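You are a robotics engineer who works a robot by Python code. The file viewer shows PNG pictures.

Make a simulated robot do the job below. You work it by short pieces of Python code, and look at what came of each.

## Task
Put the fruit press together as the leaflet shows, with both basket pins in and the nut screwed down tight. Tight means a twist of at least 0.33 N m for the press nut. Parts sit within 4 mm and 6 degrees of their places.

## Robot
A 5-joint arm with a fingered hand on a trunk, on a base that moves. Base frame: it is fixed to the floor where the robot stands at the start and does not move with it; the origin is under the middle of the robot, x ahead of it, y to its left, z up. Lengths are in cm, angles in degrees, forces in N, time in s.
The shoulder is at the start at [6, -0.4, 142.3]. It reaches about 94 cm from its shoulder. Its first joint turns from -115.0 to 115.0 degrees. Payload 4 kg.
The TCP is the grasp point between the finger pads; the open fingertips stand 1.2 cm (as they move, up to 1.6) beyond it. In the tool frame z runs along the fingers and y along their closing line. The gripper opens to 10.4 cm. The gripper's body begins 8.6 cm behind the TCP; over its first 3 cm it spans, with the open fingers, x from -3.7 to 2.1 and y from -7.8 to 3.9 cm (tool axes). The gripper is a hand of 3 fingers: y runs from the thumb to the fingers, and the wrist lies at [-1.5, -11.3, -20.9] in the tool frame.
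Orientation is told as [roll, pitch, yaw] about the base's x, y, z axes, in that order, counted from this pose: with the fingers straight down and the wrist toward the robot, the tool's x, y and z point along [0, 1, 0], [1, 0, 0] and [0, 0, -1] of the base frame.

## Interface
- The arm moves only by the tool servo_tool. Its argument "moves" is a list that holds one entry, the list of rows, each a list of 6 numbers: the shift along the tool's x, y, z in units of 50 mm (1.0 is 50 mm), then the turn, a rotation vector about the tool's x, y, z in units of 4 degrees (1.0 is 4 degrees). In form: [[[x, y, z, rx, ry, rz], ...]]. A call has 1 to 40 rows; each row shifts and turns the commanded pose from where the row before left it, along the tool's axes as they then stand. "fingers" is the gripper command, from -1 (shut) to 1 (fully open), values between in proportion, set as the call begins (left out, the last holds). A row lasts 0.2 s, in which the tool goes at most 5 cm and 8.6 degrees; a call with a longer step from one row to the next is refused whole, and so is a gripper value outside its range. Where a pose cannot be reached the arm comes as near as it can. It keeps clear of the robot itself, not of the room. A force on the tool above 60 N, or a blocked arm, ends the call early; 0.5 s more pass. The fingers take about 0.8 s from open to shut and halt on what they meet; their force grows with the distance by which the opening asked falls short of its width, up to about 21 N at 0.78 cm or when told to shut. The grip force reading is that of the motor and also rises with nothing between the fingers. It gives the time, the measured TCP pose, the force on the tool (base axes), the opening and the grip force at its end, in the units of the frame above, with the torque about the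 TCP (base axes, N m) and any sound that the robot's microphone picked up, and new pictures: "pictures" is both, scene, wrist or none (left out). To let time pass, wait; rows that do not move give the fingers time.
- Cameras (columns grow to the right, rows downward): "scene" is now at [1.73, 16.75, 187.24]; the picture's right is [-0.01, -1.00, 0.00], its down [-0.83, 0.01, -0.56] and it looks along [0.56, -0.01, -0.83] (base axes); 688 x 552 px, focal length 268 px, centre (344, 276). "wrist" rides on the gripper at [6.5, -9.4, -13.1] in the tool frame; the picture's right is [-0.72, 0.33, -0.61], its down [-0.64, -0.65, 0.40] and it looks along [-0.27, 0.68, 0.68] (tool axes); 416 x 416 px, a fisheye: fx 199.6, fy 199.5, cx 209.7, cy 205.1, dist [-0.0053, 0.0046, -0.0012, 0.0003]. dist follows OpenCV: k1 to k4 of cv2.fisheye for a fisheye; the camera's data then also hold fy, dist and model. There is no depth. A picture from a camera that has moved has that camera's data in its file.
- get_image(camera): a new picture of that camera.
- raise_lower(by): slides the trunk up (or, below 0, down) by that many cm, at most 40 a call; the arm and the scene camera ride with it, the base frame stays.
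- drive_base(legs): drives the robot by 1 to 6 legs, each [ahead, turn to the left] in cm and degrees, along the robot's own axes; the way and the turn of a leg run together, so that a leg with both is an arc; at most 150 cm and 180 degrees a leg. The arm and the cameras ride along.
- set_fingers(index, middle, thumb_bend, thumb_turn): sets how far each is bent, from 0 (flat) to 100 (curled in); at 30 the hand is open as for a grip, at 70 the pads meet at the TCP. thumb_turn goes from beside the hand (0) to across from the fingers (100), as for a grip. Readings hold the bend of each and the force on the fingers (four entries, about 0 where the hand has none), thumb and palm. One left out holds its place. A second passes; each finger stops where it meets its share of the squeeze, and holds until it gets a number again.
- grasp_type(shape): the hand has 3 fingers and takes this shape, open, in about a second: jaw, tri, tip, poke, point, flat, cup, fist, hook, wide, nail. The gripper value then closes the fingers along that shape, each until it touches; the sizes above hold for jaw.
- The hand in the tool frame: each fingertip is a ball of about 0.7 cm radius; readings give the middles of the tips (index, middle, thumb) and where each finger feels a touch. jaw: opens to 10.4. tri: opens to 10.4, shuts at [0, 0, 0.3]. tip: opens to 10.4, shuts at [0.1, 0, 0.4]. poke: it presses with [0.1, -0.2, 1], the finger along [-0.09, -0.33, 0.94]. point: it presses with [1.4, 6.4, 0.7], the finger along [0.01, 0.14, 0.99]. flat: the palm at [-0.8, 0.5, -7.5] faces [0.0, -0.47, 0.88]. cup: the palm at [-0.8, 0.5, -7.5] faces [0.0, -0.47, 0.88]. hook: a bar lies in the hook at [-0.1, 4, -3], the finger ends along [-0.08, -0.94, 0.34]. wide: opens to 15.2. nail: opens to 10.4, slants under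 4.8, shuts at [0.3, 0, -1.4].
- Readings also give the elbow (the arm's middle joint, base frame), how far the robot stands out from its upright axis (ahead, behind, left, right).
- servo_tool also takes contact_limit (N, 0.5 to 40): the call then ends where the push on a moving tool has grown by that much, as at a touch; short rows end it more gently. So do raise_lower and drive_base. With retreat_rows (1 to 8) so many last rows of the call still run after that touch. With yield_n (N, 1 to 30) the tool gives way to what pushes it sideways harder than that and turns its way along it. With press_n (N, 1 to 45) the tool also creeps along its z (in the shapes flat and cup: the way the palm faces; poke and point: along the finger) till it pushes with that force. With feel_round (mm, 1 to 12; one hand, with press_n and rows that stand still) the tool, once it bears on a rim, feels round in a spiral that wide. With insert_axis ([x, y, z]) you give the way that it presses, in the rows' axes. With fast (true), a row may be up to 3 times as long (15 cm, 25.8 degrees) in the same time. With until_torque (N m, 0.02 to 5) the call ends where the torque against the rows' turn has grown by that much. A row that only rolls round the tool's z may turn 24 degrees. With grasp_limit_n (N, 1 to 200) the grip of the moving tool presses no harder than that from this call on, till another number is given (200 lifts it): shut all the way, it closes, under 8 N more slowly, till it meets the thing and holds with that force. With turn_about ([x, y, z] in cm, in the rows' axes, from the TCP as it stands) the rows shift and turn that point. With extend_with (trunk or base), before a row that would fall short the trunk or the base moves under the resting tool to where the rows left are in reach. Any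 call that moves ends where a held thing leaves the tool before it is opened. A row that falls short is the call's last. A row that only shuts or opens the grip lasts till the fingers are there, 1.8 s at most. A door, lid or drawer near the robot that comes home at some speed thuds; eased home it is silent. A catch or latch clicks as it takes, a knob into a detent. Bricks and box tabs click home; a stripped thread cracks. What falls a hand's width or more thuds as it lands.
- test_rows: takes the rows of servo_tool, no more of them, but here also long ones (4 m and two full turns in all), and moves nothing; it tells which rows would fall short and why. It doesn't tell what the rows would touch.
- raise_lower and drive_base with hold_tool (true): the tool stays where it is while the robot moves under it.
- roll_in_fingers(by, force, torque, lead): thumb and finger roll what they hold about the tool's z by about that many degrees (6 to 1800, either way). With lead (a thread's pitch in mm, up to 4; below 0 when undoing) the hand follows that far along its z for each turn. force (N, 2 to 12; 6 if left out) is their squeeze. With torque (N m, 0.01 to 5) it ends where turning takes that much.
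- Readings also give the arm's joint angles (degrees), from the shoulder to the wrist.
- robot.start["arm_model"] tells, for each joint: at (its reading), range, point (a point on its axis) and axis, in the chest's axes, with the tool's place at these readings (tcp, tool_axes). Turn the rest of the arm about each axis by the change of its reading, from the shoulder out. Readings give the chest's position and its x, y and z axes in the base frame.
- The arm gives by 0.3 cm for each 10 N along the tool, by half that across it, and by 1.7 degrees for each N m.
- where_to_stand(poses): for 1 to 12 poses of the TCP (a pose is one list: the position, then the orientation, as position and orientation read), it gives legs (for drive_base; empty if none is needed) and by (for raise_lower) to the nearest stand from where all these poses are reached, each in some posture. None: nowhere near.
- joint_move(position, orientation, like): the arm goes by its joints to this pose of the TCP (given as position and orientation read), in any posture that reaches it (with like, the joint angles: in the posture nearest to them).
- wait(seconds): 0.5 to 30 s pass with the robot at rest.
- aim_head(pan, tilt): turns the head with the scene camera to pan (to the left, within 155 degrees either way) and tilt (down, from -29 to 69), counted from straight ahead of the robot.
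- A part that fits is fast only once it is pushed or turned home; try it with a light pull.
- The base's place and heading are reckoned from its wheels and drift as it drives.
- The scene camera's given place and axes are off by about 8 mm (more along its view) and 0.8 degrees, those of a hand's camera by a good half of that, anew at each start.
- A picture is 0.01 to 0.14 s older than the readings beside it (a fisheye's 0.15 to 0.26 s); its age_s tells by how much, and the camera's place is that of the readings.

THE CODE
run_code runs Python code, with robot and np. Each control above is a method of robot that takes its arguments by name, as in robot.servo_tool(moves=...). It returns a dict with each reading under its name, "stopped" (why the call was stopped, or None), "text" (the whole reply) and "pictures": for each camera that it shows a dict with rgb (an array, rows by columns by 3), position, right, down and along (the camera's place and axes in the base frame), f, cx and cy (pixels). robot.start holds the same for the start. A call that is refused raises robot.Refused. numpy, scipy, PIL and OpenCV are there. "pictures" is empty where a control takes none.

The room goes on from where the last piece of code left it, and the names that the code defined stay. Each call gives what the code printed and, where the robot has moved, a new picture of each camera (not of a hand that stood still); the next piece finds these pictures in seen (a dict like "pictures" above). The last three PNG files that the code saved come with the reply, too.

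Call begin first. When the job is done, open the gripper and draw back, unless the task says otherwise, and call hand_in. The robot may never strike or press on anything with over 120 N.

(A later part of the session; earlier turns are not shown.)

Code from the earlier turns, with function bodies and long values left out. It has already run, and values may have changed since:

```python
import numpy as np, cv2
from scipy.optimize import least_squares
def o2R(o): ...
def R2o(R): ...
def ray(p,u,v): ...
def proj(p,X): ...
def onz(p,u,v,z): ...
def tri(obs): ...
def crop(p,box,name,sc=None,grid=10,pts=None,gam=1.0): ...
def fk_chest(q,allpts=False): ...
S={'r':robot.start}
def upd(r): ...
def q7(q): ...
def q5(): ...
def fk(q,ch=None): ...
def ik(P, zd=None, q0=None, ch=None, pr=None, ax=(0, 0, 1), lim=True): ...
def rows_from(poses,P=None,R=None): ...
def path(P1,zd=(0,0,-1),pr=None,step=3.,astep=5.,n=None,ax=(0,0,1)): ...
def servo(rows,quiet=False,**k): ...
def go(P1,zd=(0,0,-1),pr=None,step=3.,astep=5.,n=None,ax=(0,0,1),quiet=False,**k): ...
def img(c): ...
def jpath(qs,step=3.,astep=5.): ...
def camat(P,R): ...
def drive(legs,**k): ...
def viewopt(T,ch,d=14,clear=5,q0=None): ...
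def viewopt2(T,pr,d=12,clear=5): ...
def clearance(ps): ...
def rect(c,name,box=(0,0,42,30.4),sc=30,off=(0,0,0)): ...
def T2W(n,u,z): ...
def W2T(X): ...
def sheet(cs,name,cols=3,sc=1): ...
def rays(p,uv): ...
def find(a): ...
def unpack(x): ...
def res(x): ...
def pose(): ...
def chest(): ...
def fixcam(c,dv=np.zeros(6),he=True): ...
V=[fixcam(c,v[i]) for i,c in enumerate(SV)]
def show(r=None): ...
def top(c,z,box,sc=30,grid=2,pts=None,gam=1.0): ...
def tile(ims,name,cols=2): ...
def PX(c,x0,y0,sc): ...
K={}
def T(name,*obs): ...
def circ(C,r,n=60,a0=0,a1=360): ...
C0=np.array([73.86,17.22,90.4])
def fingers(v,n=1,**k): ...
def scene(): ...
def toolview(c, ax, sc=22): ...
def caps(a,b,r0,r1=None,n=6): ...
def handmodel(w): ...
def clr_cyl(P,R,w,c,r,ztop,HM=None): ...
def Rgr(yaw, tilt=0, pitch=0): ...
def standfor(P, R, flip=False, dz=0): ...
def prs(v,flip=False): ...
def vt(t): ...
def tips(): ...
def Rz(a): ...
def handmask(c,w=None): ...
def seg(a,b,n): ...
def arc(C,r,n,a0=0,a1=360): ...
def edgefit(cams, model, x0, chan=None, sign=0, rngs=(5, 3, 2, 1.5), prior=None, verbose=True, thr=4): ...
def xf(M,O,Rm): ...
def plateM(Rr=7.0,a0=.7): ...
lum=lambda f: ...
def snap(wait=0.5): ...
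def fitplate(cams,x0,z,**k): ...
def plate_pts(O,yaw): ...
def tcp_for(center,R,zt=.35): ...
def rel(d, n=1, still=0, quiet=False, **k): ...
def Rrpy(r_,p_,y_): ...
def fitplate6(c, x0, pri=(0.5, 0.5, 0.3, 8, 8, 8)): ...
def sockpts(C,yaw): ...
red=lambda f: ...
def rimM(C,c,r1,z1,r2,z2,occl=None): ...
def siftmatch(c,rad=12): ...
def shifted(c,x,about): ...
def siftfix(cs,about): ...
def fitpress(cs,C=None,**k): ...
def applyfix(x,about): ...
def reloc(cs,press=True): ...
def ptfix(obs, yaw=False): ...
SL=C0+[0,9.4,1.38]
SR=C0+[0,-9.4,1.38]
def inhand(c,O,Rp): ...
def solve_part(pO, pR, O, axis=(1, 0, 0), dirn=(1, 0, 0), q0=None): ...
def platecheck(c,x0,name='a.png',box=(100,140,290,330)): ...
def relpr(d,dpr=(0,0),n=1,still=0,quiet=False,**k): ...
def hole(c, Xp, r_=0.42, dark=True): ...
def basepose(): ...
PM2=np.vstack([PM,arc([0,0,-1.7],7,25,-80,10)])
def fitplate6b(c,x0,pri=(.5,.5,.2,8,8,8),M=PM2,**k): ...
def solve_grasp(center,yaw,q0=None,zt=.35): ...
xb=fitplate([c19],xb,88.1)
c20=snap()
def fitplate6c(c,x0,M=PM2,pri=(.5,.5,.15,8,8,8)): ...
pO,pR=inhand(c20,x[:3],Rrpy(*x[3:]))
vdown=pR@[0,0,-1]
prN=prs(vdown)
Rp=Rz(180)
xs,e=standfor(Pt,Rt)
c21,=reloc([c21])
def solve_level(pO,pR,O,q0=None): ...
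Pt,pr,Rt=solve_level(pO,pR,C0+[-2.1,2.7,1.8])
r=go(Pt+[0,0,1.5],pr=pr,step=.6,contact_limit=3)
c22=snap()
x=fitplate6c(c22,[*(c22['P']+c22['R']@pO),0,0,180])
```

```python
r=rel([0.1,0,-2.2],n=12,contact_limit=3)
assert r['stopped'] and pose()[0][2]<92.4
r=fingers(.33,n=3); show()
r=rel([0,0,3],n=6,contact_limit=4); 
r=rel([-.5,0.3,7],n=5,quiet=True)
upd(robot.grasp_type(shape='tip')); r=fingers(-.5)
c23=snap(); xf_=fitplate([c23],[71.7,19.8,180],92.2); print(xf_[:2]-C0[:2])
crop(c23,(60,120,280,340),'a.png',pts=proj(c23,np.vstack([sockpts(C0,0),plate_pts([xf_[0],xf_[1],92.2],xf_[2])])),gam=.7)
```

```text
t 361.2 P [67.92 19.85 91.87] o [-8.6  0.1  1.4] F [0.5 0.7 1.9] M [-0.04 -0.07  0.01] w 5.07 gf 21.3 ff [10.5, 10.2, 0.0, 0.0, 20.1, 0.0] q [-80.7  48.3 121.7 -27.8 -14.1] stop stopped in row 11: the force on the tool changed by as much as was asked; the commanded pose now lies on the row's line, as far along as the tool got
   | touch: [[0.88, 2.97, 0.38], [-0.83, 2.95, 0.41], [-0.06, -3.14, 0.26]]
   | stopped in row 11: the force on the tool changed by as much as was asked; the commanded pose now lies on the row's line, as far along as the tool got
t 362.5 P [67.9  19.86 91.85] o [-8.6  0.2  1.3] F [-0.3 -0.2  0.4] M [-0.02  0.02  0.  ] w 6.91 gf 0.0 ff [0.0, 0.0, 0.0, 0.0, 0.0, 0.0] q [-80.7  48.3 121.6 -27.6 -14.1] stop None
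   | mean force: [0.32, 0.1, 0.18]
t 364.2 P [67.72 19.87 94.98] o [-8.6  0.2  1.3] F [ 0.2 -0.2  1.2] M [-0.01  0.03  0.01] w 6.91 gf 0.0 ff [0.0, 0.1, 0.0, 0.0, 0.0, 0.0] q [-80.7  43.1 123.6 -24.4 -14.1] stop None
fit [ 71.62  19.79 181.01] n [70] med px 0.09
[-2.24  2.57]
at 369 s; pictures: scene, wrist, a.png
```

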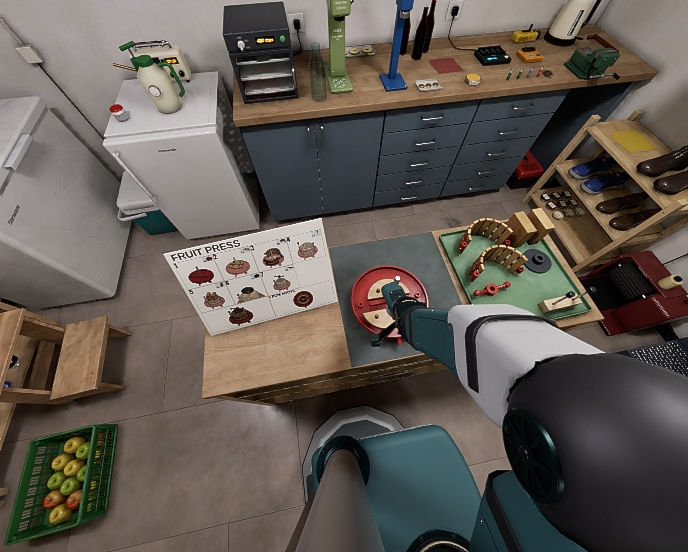

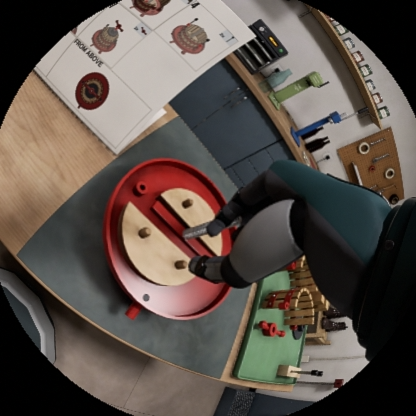

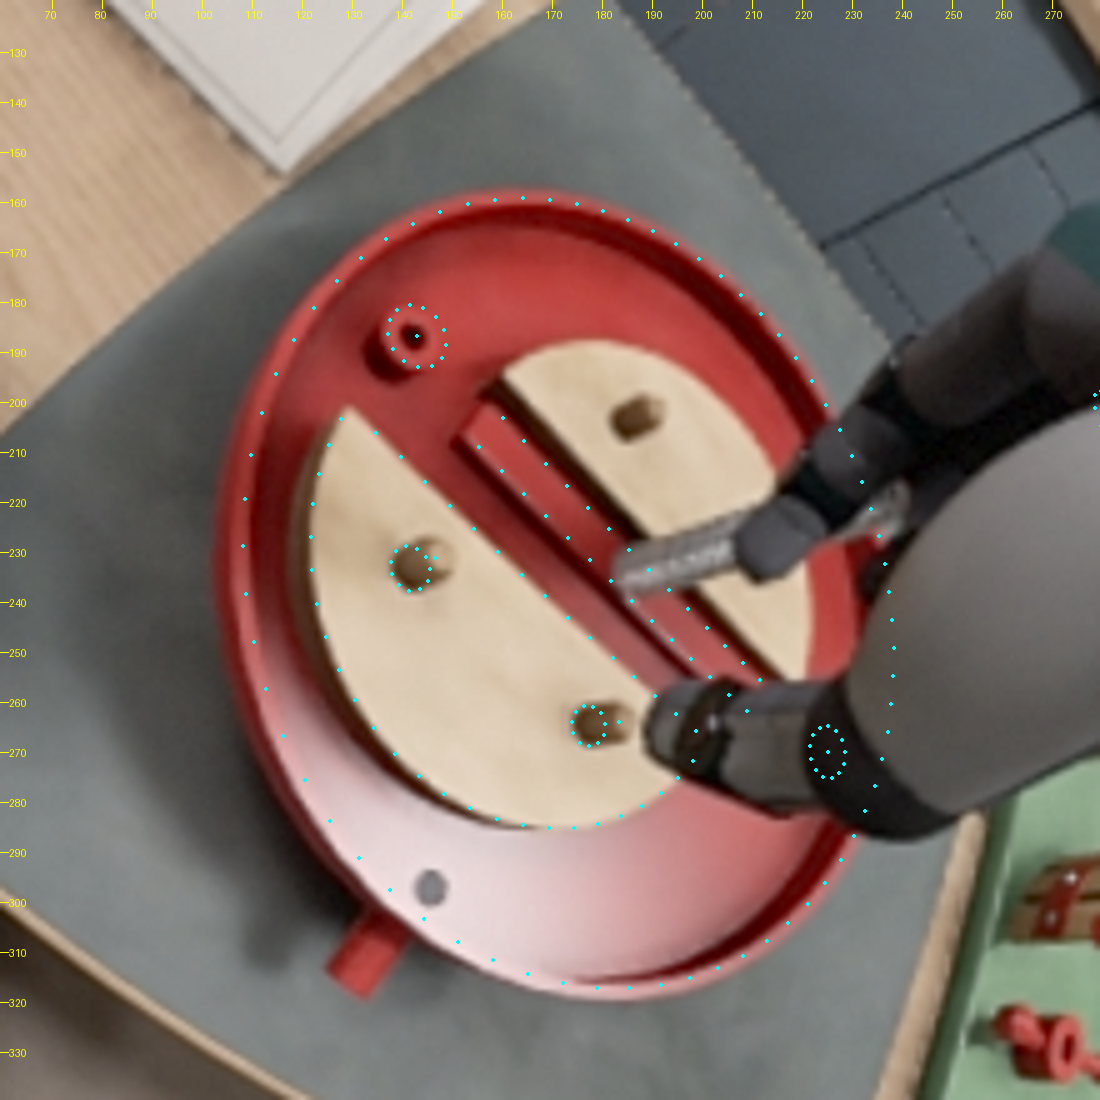

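```python
PR13=prs(vt(13))
peg=np.array([xf_[0],xf_[1],92.2])+Rz(xf_[2])@[3,-3.2,0]
q,e=ik(peg+[0,0,1.3],pr=PR13); Pg=tcp_for(peg+[0,0,1.0],fk(q)[1])
r=go(Pg+[0,0,8],pr=PR13,step=1.5,quiet=True)
r=go(Pg+[0,0,2],pr=PR13,step=1.0,contact_limit=3); c16=snap(); xf_=fitplate([c16],xf_,92.2,rngs=(3,2,1.5)); hl=hole(c16,SL)[:2]-SL[:2]; print('sock',hl)
peg=np.array([xf_[0],xf_[1],92.2])+Rz(xf_[2])@[3,-3.2,0]; Pg=tcp_for(peg+[0,0,1.0],pose()[1]); d=Pg-pose()[0]; print(d)
assert np.abs(d[:2]).max()<.5
r=rel([d[0],d[1],0],n=1,quiet=True)
r=rel([0,0,-2.5],n=14,contact_limit=2)
r=fingers(-1,n=6,grasp_limit_n=7); show(); print(r['fingertips'])
r=relpr([1.7,-2.45,0],(0,-2),n=10,still=2,contact_limit=4); print(r['fingertips'])
c17=snap(); xf_=fitplate([c17],xf_+[1.7,-2.45,-1],92.2); print(xf_[:2]-C0[:2],'sock',hole(c17,SL)[:2]-SL[:2])
crop(c17,(110,130,300,320),'a.png',pts=proj(c17,np.vstack([sockpts(C0,0),plate_pts([xf_[0],xf_[1],92.2],xf_[2])])),gam=.7)
```

```text
t 373.2 P [68.67 22.86 95.58] o [-13.2  -0.2  11.2] F [ 0.1 -0.6 -0.9] M [-0.   -0.01 -0.04] w 2.51 gf 0.1 ff [0.0, 0.0, 0.0, 0.0, 0.0, 0.0] q [-84.9  42.6 123.9 -25.8 -21.4] stop None
fit [ 71.72  19.85 181.07] n [67] med px 0.08
sock [0.03 0.12]
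[-0.02  0.2  -2.06]
t 377.3 P [68.79 23.03 93.52] o [-13.2  -0.4  11.4] F [ 0.9 -0.2  0.2] M [-0.03  0.04  0.01] w 2.51 gf 0.0 ff [0.0, 0.0, 0.0, 0.1, 0.5, 0.0] q [-85.1  45.9 122.6 -27.7 -21.2] stop stopped in row 14: the force on the tool changed by as much as was asked; the commanded pose now lies on the row's line, as far along as the tool got
   | touch: [-, -, [0.27, -2.42, 1.26]]
   | stopped in row 14: the force on the tool changed by as much as was asked; the commanded pose now lies on the row's line, as far along as the tool got
t 379.3 P [68.85 23.18 93.55] o [-13.2  -0.4  11.4] F [-1.8  1.1  0.3] M [-0.02  0.02  0.01] w 0.83 gf 3.1 ff [3.2, 0.1, 0.0, 0.0, 3.3, 0.1] q [-85.2  45.9 122.7 -27.9 -21.2] stop None
   | mean force: [-0.03, -0.06, 1.0]
   | touch: [[0.14, 0.71, 0.43], -, [0.06, -0.6, 0.36]]
[[0.13, 1.15, 0.38], [-0.95, -0.24, -5.42], [0.01, -1.12, 0.25]]
t 381.9 P [70.38 20.64 93.53] o [-14.3   0.1  10.4] F [ 0.2 -0.1  0.5] M [-0.02 -0.02  0.01] w 0.85 gf 3.0 ff [3.7, 0.0, 0.0, 0.1, 2.9, 0.0] q [-82.8  46.9 119.  -25.1 -23. ] stop None
   | mean force: [0.12, 0.13, 0.07]
   | touch: [[0.16, 0.8, 0.47], -, [-0.06, -0.59, 0.32]]
[[0.13, 1.15, 0.38], [-0.95, -0.24, -5.42], [0.01, -1.12, 0.25]]
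fit [ 73.54  17.48 180.71] n [58] med px 0.15
[-0.32  0.26] sock [0.06 0.17]
at 382 s; pictures: scene, wrist, a.png
```

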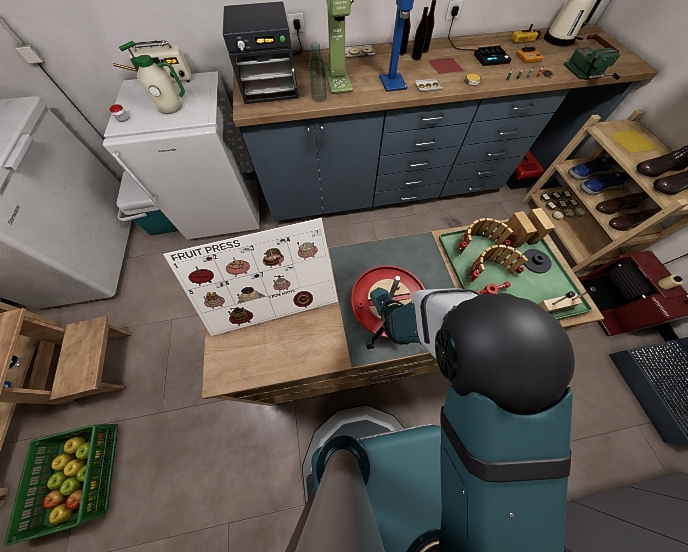

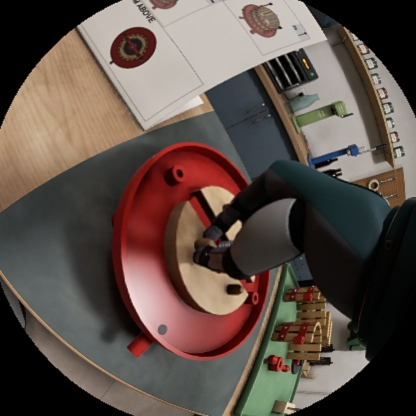

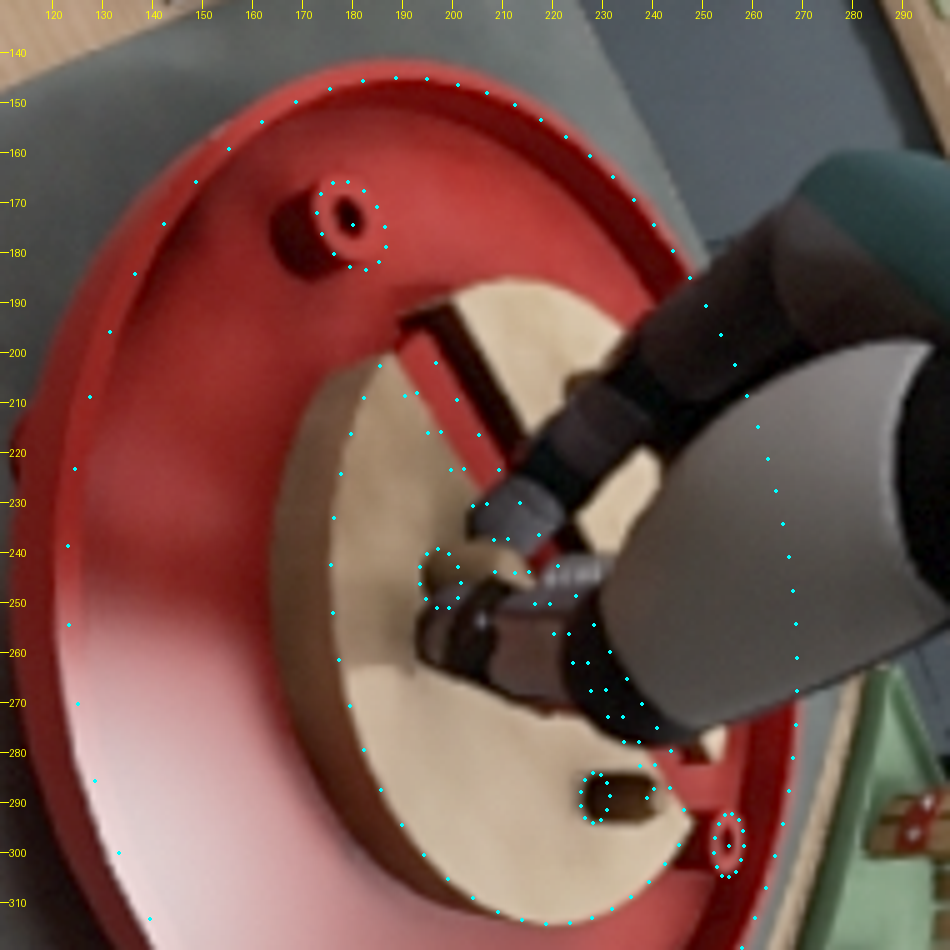

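```python
r=relpr([.38,-.07,0],(0,.4),n=3,still=2,contact_limit=4)
r=fingers(-.55,n=2,grasp_limit_n=200)
r=rel([0,0.2,3],n=5,contact_limit=4,quiet=True); r=rel([-1,0.8,15],n=7,quiet=True)
r=go([82,12,111],pr=(150,0),quiet=True); c24=snap()
def sockfix(c):
    hl=hole(c,SL); hr=hole(c,SR); m=(hl[:2]+hr[:2])/2-C0[:2]; yw=-np.degrees(np.arctan2(hl[0]-hr[0],hl[1]-hr[1])); print('sockets',m,'yaw',round(yw,2),'dist',np.linalg.norm(hl[:2]-hr[:2]).round(2)); return m,yw
m,yw=sockfix(c24)
for y0 in (0,180):
    x=fitplate([c24],[73.9,17.2,y0],92.2,rngs=(2.5,2,1.5)); print(x[:2]-C0[:2]-m,x[2]-yw)
tile([top(c24,92.2,(61,87,4,30),sc=36,pts=np.vstack([sockpts(C0+[*m,0],0),plate_pts([*(C0[:2]+m),92.2],0),plate_pts([*(C0[:2]+m),92.2],180)]))],'a.png',1)
```

```text
t 383.9 P [70.83 20.59 93.51] o [-14.    0.   10.1] F [-1.3  0.1  0.7] M [ 0.02 -0.03 -0.01] w 0.83 gf 3.1 ff [3.6, 0.0, 0.0, 0.1, 3.3, 0.0] q [-82.7  47.2 118.1 -24.5 -22.7] stop None
   | mean force: [-0.01, -0.01, 0.81]
   | touch: [[0.06, 0.78, 0.51], -, [0.05, -0.5, 0.29]]
sockets [-0.07  0.02] yaw -0.07 dist 18.84
fit [73.81 17.2  -0.75] n [72] med px 0.09
[ 0.02 -0.03] -0.6816390754928152
fit [ 73.83  17.19 179.71] n [78] med px 0.07
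[ 0.04 -0.04] 179.77896175560755
at 392 s; pictures: scene, wrist, a.png
```

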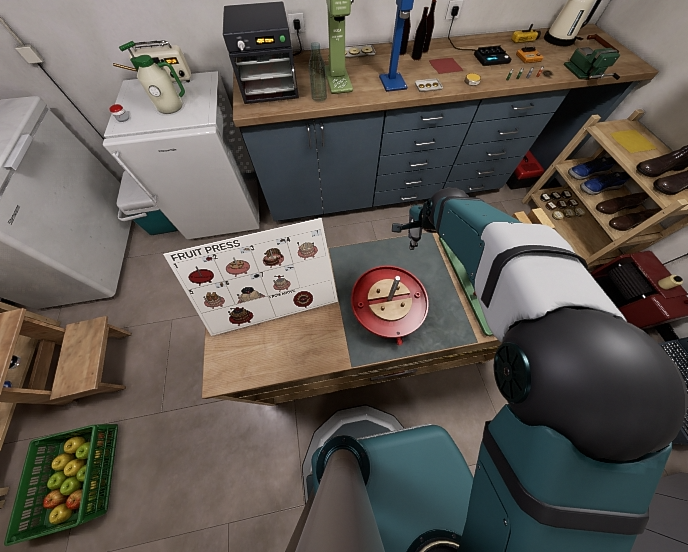

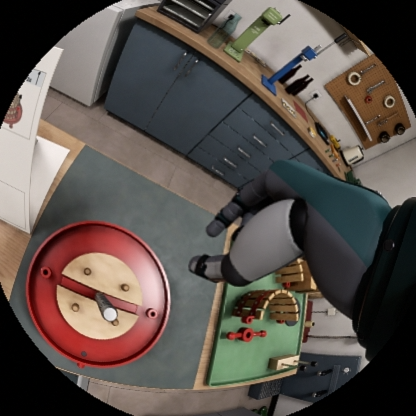

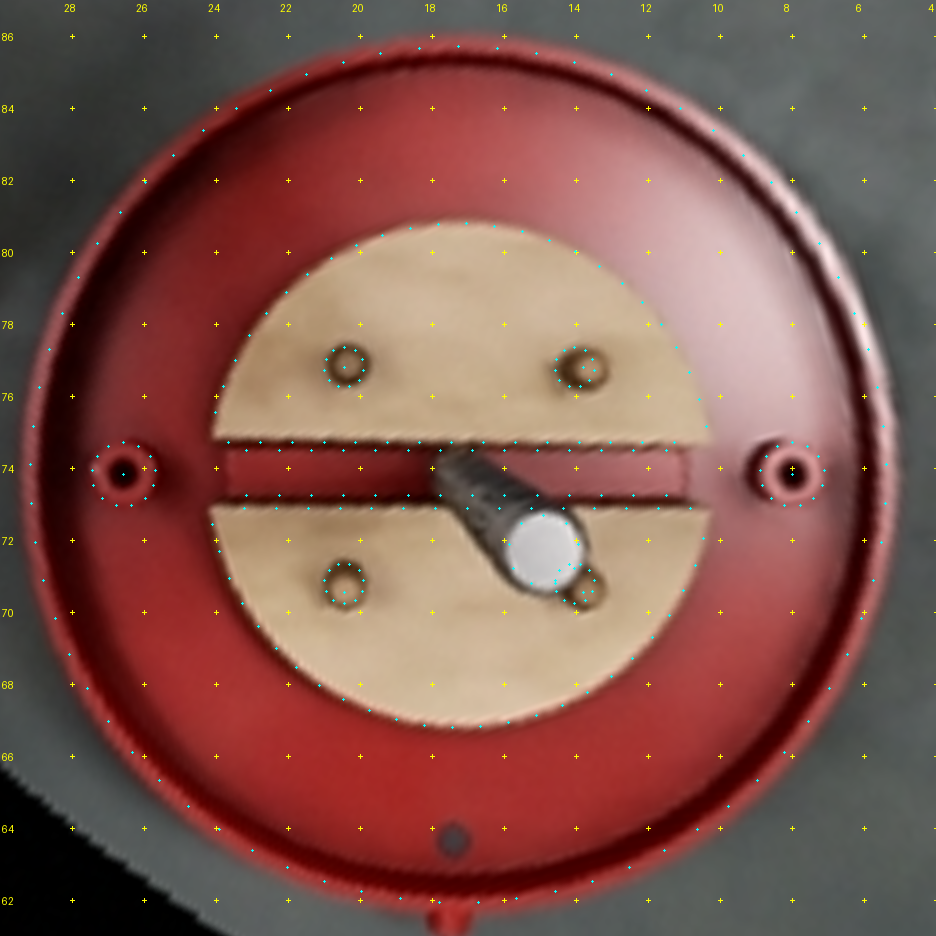

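```python
def basketM(ri=7.4,ro=8.2,w=2.2,sl=range(9)):
    L=[]
    for k in sl:
        M=np.vstack([seg([ro,-w/2+.2,0],[ro,w/2-.2,0],4),seg([ro,w/2,0],[ri,w/2,0],1),seg([ri,w/2-.2,0],[ri,-w/2+.2,0],4),seg([ri,-w/2,0],[ro,-w/2,0],1)])
        L.append(xf(M,[0,0,0],Rz(-80+20*k)))
    return np.vstack(L)
wood=lambda f:f[...,0]*1.0-f[...,2]*0.2
xn=edgefit([V[4],V[5],V[6],V[7],V[8],V[13],V[14]],lambda x,c:xf(basketM(*x[4:]),x[:3],Rz(x[3])),[76.65,-21.79,95.6,2,7.35,8.1,2.2],chan=wood,sign=-1,rngs=(2.5,2,1.5,1.5))
xF=edgefit([V[4],V[5],V[6],V[7],V[8],V[13],V[14]],lambda x,c:xf(basketM(*x[4:]),x[:3],Rz(x[3])),[88.27,-22.38,95.6,1.5,7.35,8.1,2.2],chan=wood,sign=-1,rngs=(2.5,2,1.5,1.5))
BM=basketM(*((xn[4:]+xF[4:])/2))
for x_,l,r_ in ((xn,'N_lugL','N_lugR'),(xF,'F_lugL','F_lugR')): print(Rz(-x_[3])@(K[l]-x_[:3]),Rz(-x_[3])@(K[r_]-x_[:3]))
crop(V[5],(0,120,200,300),'a.png',sc=6,pts=proj(V[5],np.vstack([xf(BM,xn[:3],Rz(xn[3]))[:,:3],xf(BM,xF[:3],Rz(xF[3]))[:,:3]])))
crop(c20,(180,290,330,416),'b.png',sc=8,gam=.7)
```

```text
fit [ 76.58 -21.78  95.77   1.93   7.21   8.01   2.03] n [77, 89, 90, 90, 90, 90, 90] med px 0.16
fit [ 88.15 -22.38  95.78   1.19   7.2    8.03   2.06] n [88, 90, 89, 90, 90, 89, 90] med px 0.18
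[ 0.04  9.4  -1.66] [ 0.08 -9.43 -6.12]
[ 0.08  9.44 -1.68] [ 0.16 -9.45 -6.2 ]
at 392 s; pictures: a.png, b.png
```

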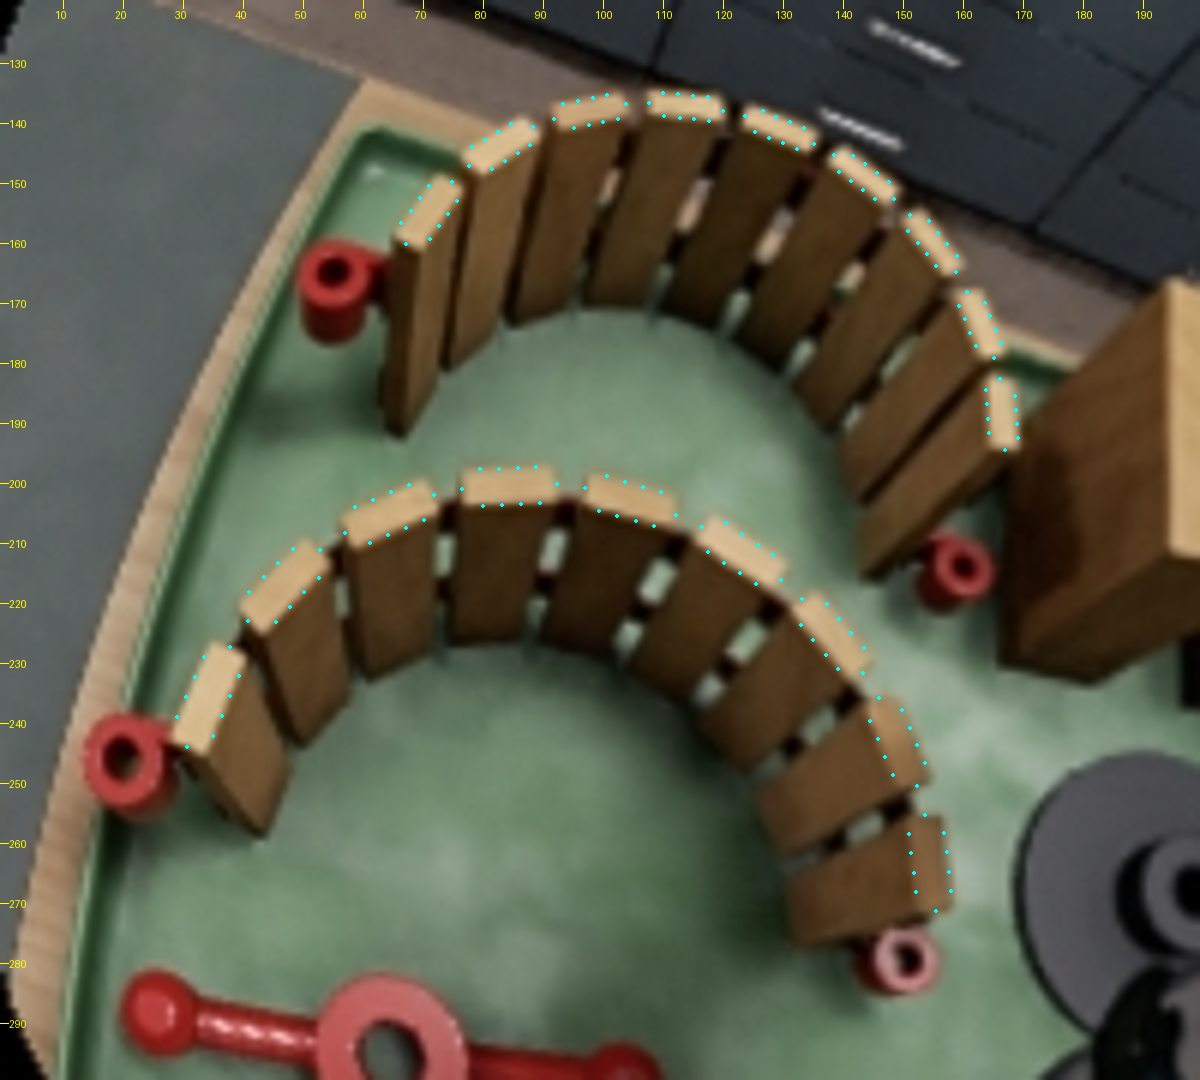

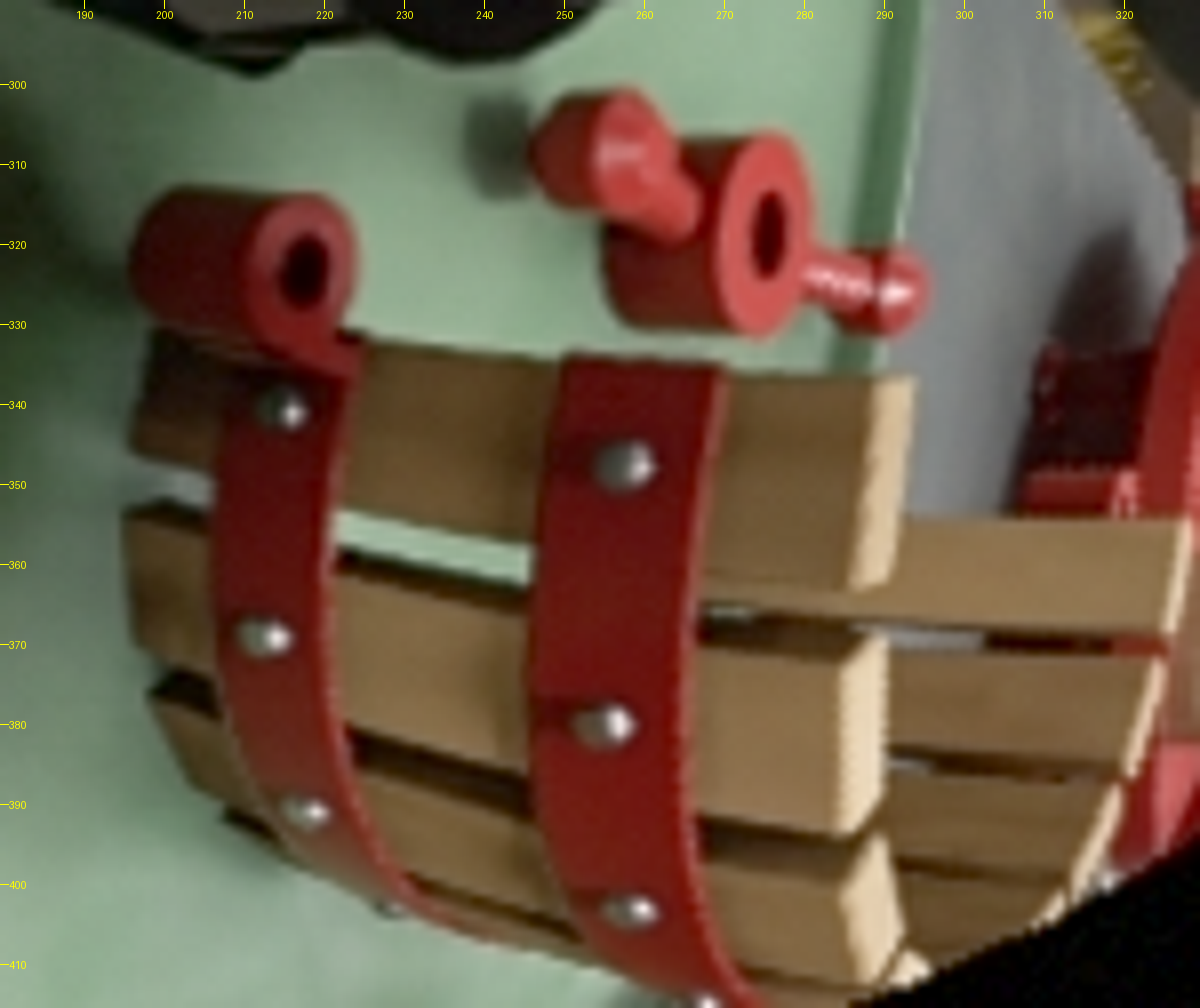

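```python
def fitbasket(cams,x0,z,sl=None,**k):
    M=BM if sl is None else np.vstack([BM[10*i:10*i+10] for i in sl])
    return edgefit(cams,lambda x,c:xf(M,[x[0],x[1],z],Rz(x[2])),x0,chan=wood,sign=-1,**{'rngs':(3,2,1.5,1.5),**k})
xN=np.array([76.58,-21.78,1.93])
Rg=Rgr(xN[2],10,4); ctr=np.array([xN[0],xN[1],94.75])+Rz(xN[2])@[7.6,0,0]; Pg=tcp_for(ctr,Rg)
xs,e=standfor(Pg,Rg); print(xs,e); PRB=(xs[1]+xs[2]+xs[3],xs[4])
print('at press',clr_cyl(C0+[7.6,0,8.9],Rgr(0,10,4),2.5,C0,.7,106.55))
upd(robot.grasp_type(shape='tri')); r=fingers(-.4)
r=go([76,14,113],pr=PRB,quiet=True)
r=drive([[float(xs[5]),0]]); print(basepose())
r=go(Pg+[-2,-10,12],pr=PRB,quiet=True); c25=snap(); c25,=reloc([c25],press=False); xN=fitbasket([c25],xN,95.77)
```

```text
[-77.55  59.18  80.93   5.57 -17.94  34.32] 0.0
at press (np.float64(2.95), [0.0, -2.9, -5.0])
t 398.7 P [ 75.82 -20.31 113.06] o [-9.8  4.   0.2] F [ 0.6 -0.1  0. ] M [-0.    0.03  0.  ] w 3.04 gf 0.1 ff [0.0, 0.0, 0.0, 0.1, 0.0, 0.1] q [-76.7  27.9 104.1  13.8 -17.8] stop None
base [19.68, 4.95, -72.8] out [28.6, 28.6, 62.9, 32.6]
[ 19.85  -0.4  -90.68]
sift [-0.24 -0.48 -0.26] n [341] near 29 med 0.28
fix [-0.24 -0.48 -0.26]
fit [ 76.57 -21.82   1.98] n [90] med px 0.2
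at 401 s; pictures: scene, wrist
```

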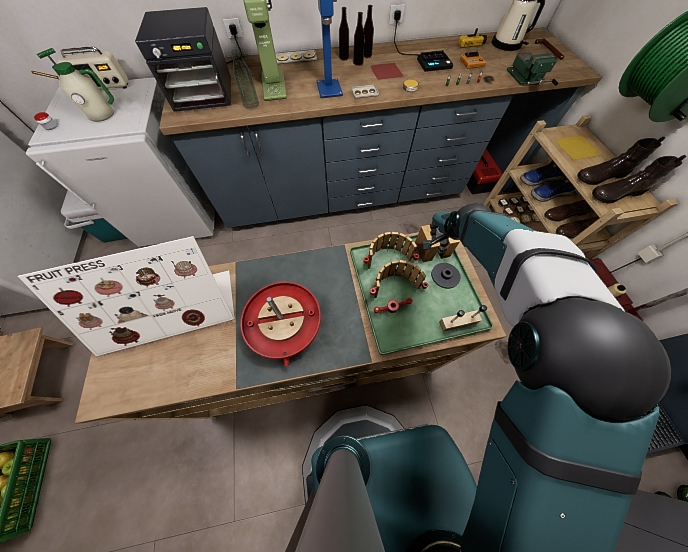

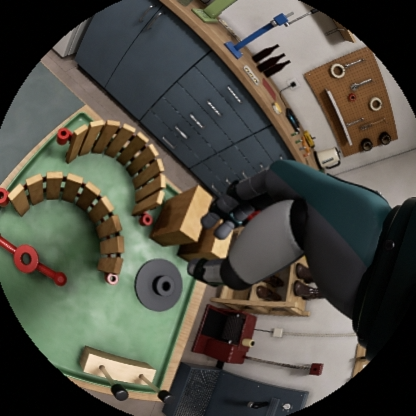

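```python
def solve_grasp(center,yaw,pitch=0,q0=None,zt=.35):
    yd=Rz(yaw)@[np.cos(np.radians(pitch)),0,-np.sin(np.radians(pitch))]
    def f(q):
        P,R=fk(q); return np.r_[P+R[:,2]*zt-center,(R[:,1]-yd)*30]
    o=least_squares(f,q5() if q0 is None else q0); q=o.x; P,R=fk(q); print('q',q,'P',P,'o',R2o(R),'res',np.abs(o.fun).max().round(3))
    return P,(q[1]+q[2]+q[3],q[4]),R
ctr=np.array([xN[0],xN[1],94.75])+Rz(xN[2])@[7.6,0,0]
Pg,PRB,Rg=solve_grasp(ctr,xN[2],4)
r=go(Pg+[0,0,9],pr=PRB,quiet=True); r=go(Pg+[0,0,3.2],pr=PRB,step=1.2,quiet=True); c26=snap()
xN=fitbasket([c26],xN,95.77,sl=[4,5,6,7,8]); print(tips())
def bpts(O,Rm): return np.vstack([xf(BM,O,Rm)[:,:3],np.array(O)+np.array([*circ([0,9.42,-1.67],.4,10),*circ([0,-9.42,-6.15],.4,10),*circ([0,0,-9.4],7.25,19,-88,88)])@Rm.T])
crop(c26,(60,140,300,380),'a.png',pts=proj(c26,np.vstack([tips(),bpts([xN[0],xN[1],95.77],Rz(xN[2]))])),gam=.7)
```

```text
q [-77.9   59.31  80.66   5.64 -18.82] P [ 84.19 -21.49  95.09] o [-10.52   4.     1.98] res 0.001
fit [ 76.58 -21.72   2.2 ] n [46] med px 0.13
[[ 86.47 -20.58  97.4 ]
 [ 86.59 -22.36  97.7 ]
 [ 81.97 -21.72  97.98]]
at 405 s; pictures: scene, wrist, a.png
```

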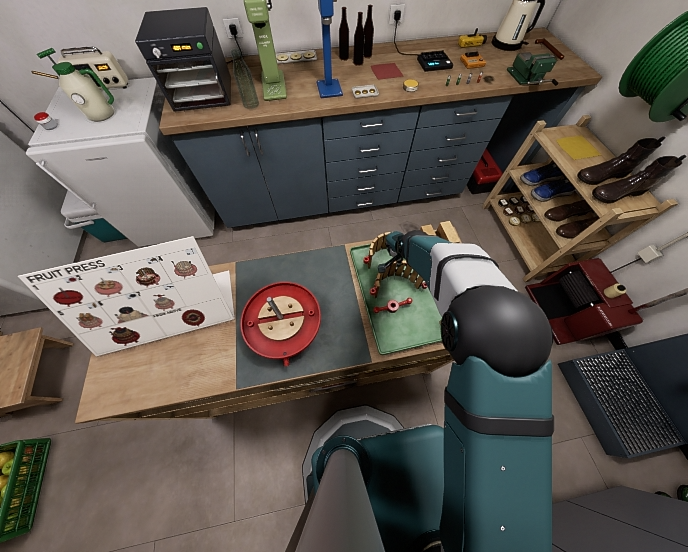

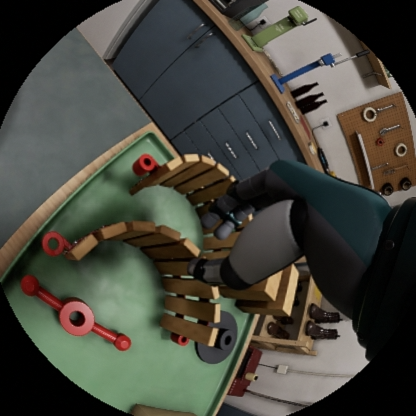

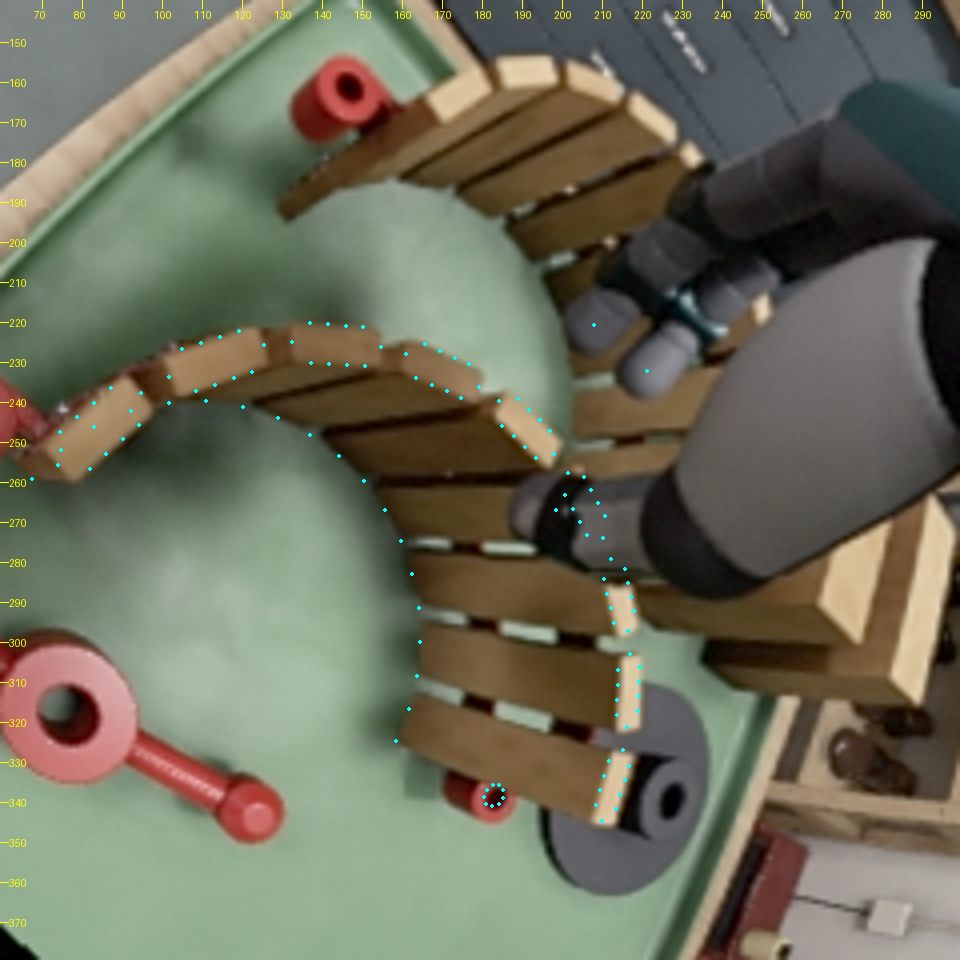

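```python
x=edgefit([c26],lambda x,c:xf(BM,x[:3],Rz(x[3])),[*xN[:2],95.77,2],chan=wood,sign=-1,rngs=(3,2,1.5,1.5))
ctr=x[:3]+Rz(x[3])@[7.6,0,-1.0]; d=ctr-(tips()[:2].mean(0)+tips()[2])/2; print(d)
assert np.abs(d[:2]).max()<.5
r=rel(d,n=8,contact_limit=2.5)
r=fingers(-1,n=8); show(); print(r['fingertips'])
c27=snap()
r=rel([0,0,1.5],n=5,still=5); print(r['fingertips'])
c28=snap(2)
BM2=np.vstack([BM]+[xf(seg([7.2,.8,-9.4],[7.2,-.8,-9.4],3),[0,0,0],Rz(a_)) for a_ in range(-80,81,20)])
def fitb6(c,x0,pri=(.5,.5,.5,6,6,4),rngs=(5,3,2,1.5)):
    # x: top of middle slat, rpy
    def m(x,c):
        Rm=Rrpy(*x[3:]); return xf(BM,x[:3]-Rm@[7.6,0,0],Rm)
    x=edgefit([c],m,x0,prior=pri,rngs=rngs,chan=wood,sign=-1); Rm=Rrpy(*x[3:]); return x,x[:3]-Rm@[7.6,0,0],Rm
for c_,nm in ((c27,'a.png'),(c28,'b.png')):
    x6,O,Rm=fitb6(c_,[*(c_['P']+[0,0,.7]),0,0,2]); print(x6[:3]-c_['P'],O)
    crop(c_,(60,140,300,380),nm,pts=proj(c_,bpts(O,Rm)),gam=.7)
```

```text
fit [ 76.53 -21.7   95.87   1.95] n [72] med px 0.16
[-0.12  0.16 -2.89]
t 407.1 P [ 84.23 -21.32  95.27] o [-10.7   4.1   2.5] F [ 0.4 -0.3 -0.8] M [-0.02  0.02  0.03] w 3.04 gf 0.2 ff [0.1, 0.0, 0.0, 0.0, 0.0, 0.0] q [-78.1  58.9  81.1   5.7 -19.1] stop None
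t 410.4 P [ 84.23 -21.32  95.28] o [-10.7   4.    2.3] F [1.2 0.4 0.3] M [ 0.06 -0.02  0.  ] w 0.4 gf 21.4 ff [10.1, 8.7, 0.0, 0.0, 18.7, 0.0] q [-78.1  58.8  81.2   5.5 -19.1] stop None
   | mean force: [-0.01, -0.01, 0.2]
   | touch: [[0.85, 0.44, 0.5], [-0.94, 0.31, 0.38], [-0.01, -0.5, 0.22]]
[[0.9, 0.83, 0.45], [-0.95, 0.88, 0.3], [0.1, -0.92, 0.32]]
t 413.0 P [ 84.22 -21.32  96.87] o [-10.7   4.    2.3] F [-0.2  0.2 -2.8] M [ 0.02 -0.08  0.  ] w 0.43 gf 21.2 ff [11.3, 8.3, 0.1, 0.0, 19.7, 0.1] q [-78.1  57.   81.9   6.7 -19.1] stop None
   | mean force: [-0.12, 0.31, -2.37]
   | touch: [[0.96, 0.36, 0.39], [-0.88, 0.26, 0.42], [0.03, -0.59, 0.22]]
[[0.95, 0.78, 0.31], [-0.96, 0.61, 0.3], [0.1, -0.92, 0.32]]
fit [ 84.08 -21.38  95.88   0.35   0.06   1.65] n [61] med px 0.16
[-0.15 -0.04  0.6 ] [ 76.48 -21.6   95.89]
fit [ 84.04 -21.51  97.35  -1.58  -3.58   1.53] n [62] med px 0.17
[-0.18 -0.2   0.47] [ 76.46 -21.72  96.87]
at 415 s; pictures: scene, wrist, a.png, b.png
```

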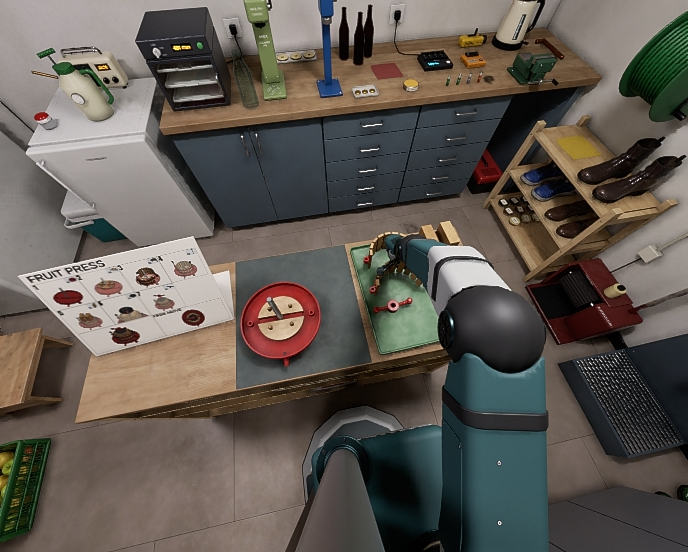

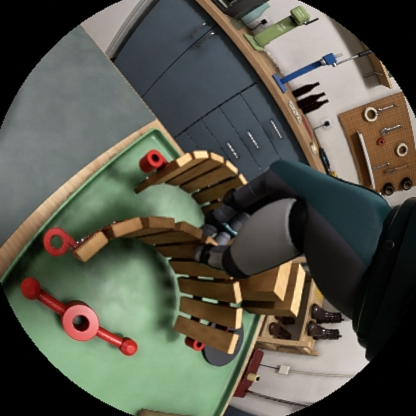

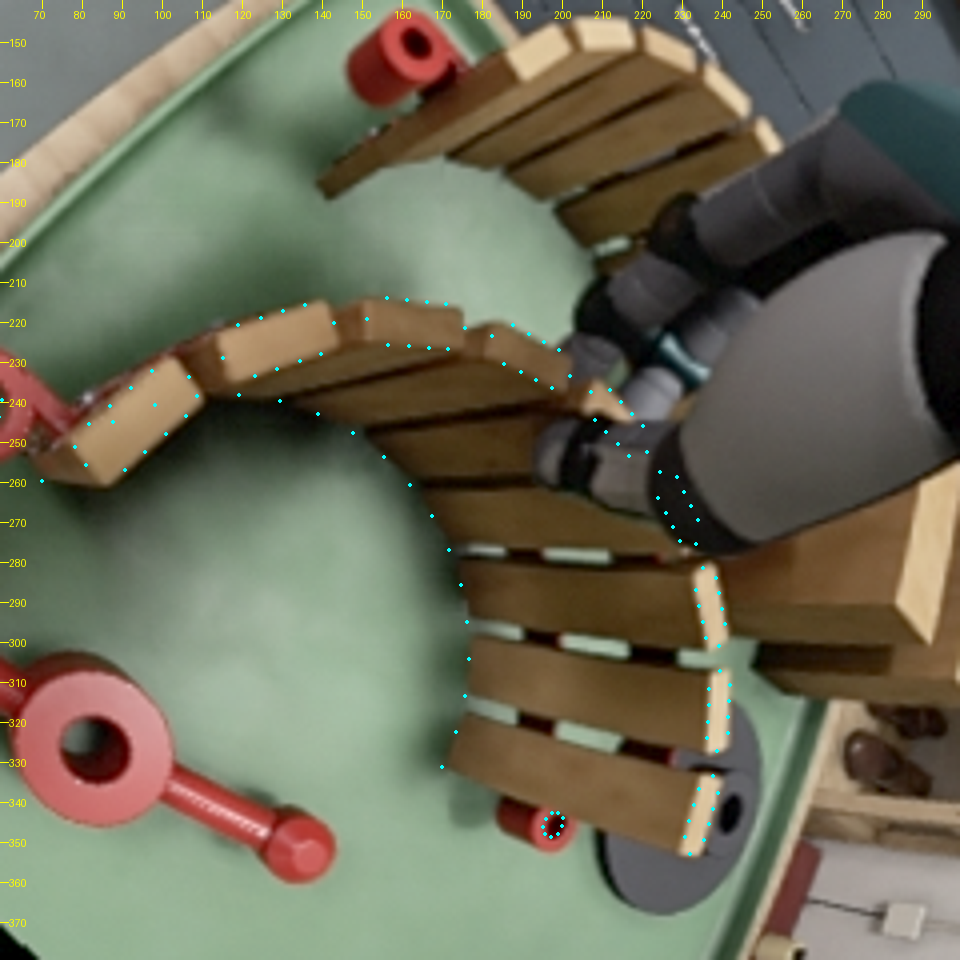

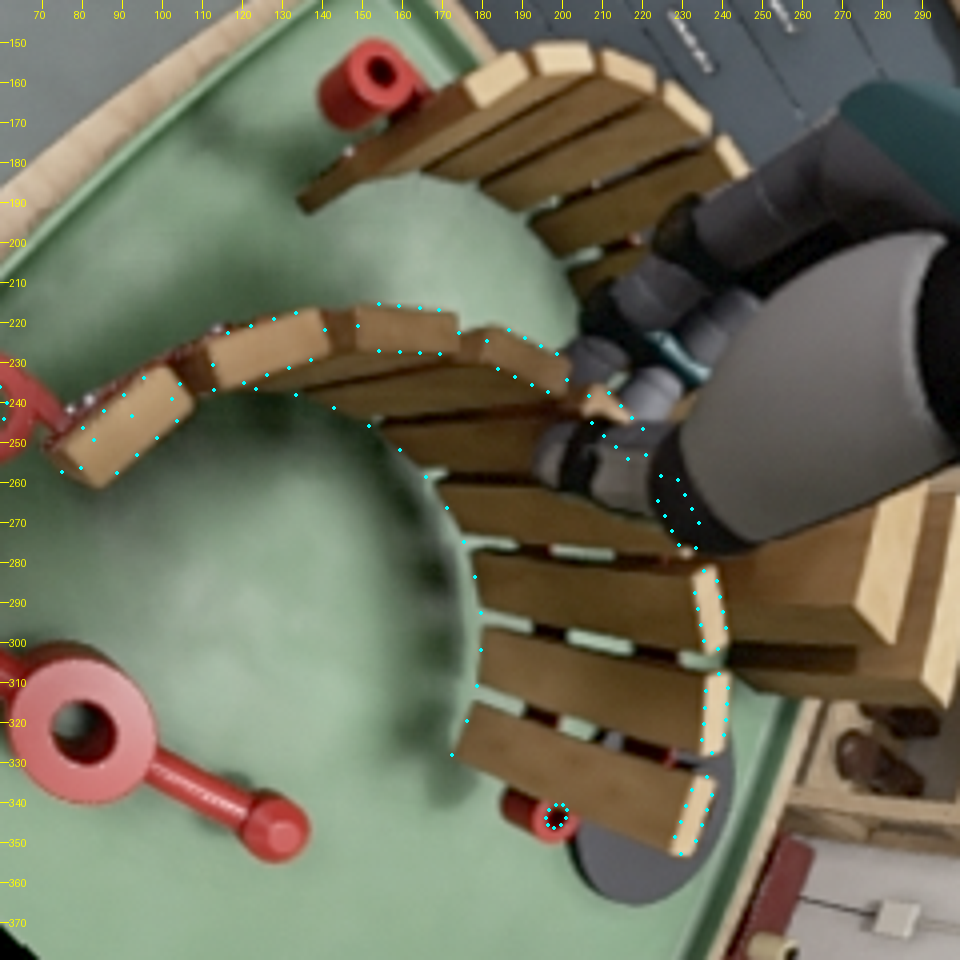

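```python
BM3=np.vstack([BM]+[xf(seg([7.2,.7,-9.4],[7.2,-.7,-9.4],3)*[1,1,1,-1,-1,-1],[0,0,0],Rz(a_)) for a_ in range(-80,21,20)])
def lugpts(O,Rm): return np.array(O)+np.array([[0,9.42,-1.67],[0,-9.42,-6.15]])@Rm.T
def fitb6(c,x0,pri=(.5,.5,.3,6,6,4),rngs=(4,3,2,1.5),verbose=True):
    def m(x,c):
        Rm=Rrpy(*x[3:]); M=BM3.copy(); M=np.c_[M,np.ones(len(M))]
        W=xf(M,x[:3]-Rm@[7.6,0,0],Rm)
        # skip top edges whose side face is seen (weak contrast), keep the silhouettes and the near dark sides
        return W
    x=edgefit([c],m,x0,prior=pri,rngs=rngs,chan=lambda f:(f[...,0]-f[...,1])*2+f[...,0]*.5,sign=0,verbose=verbose); Rm=Rrpy(*x[3:]); return x,x[:3]-Rm@[7.6,0,0],Rm
c29=snap(6); print(S['r']['fingertips'],S['r']['grip_width'])
for c_ in (c27,c28,c29):
    x6,O,Rm=fitb6(c_,[*(c_['P']+[-.1,0,.55]),0,0 if c_ is c27 else -3,2]); print(x6[:3]-c_['P'],O)
crop(c29,(30,180,270,380),'a.png',pts=proj(c29,bpts(O,Rm)),gam=.7)
```

```text
[[0.81, 0.76, 0.27], [-0.91, 0.74, 0.4], [-0.08, -1.0, 0.29]] 0.41
fit [ 84.1  -21.4   95.86   0.03  -0.38   1.64] n [82] med px 0.16
[-0.12 -0.06  0.58] [ 76.5  -21.62  95.81]
fit [ 84.08 -21.55  97.28  -2.2   -4.04   1.52] n [83] med px 0.25
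[-0.14 -0.23  0.4 ] [ 76.5  -21.75  96.75]
fit [ 84.48 -21.4   97.11  -3.08  -1.54   0.74] n [56] med px 0.22
[ 0.26 -0.09  0.23] [ 76.88 -21.5   96.9 ]
at 421 s; pictures: scene, wrist, a.png
```

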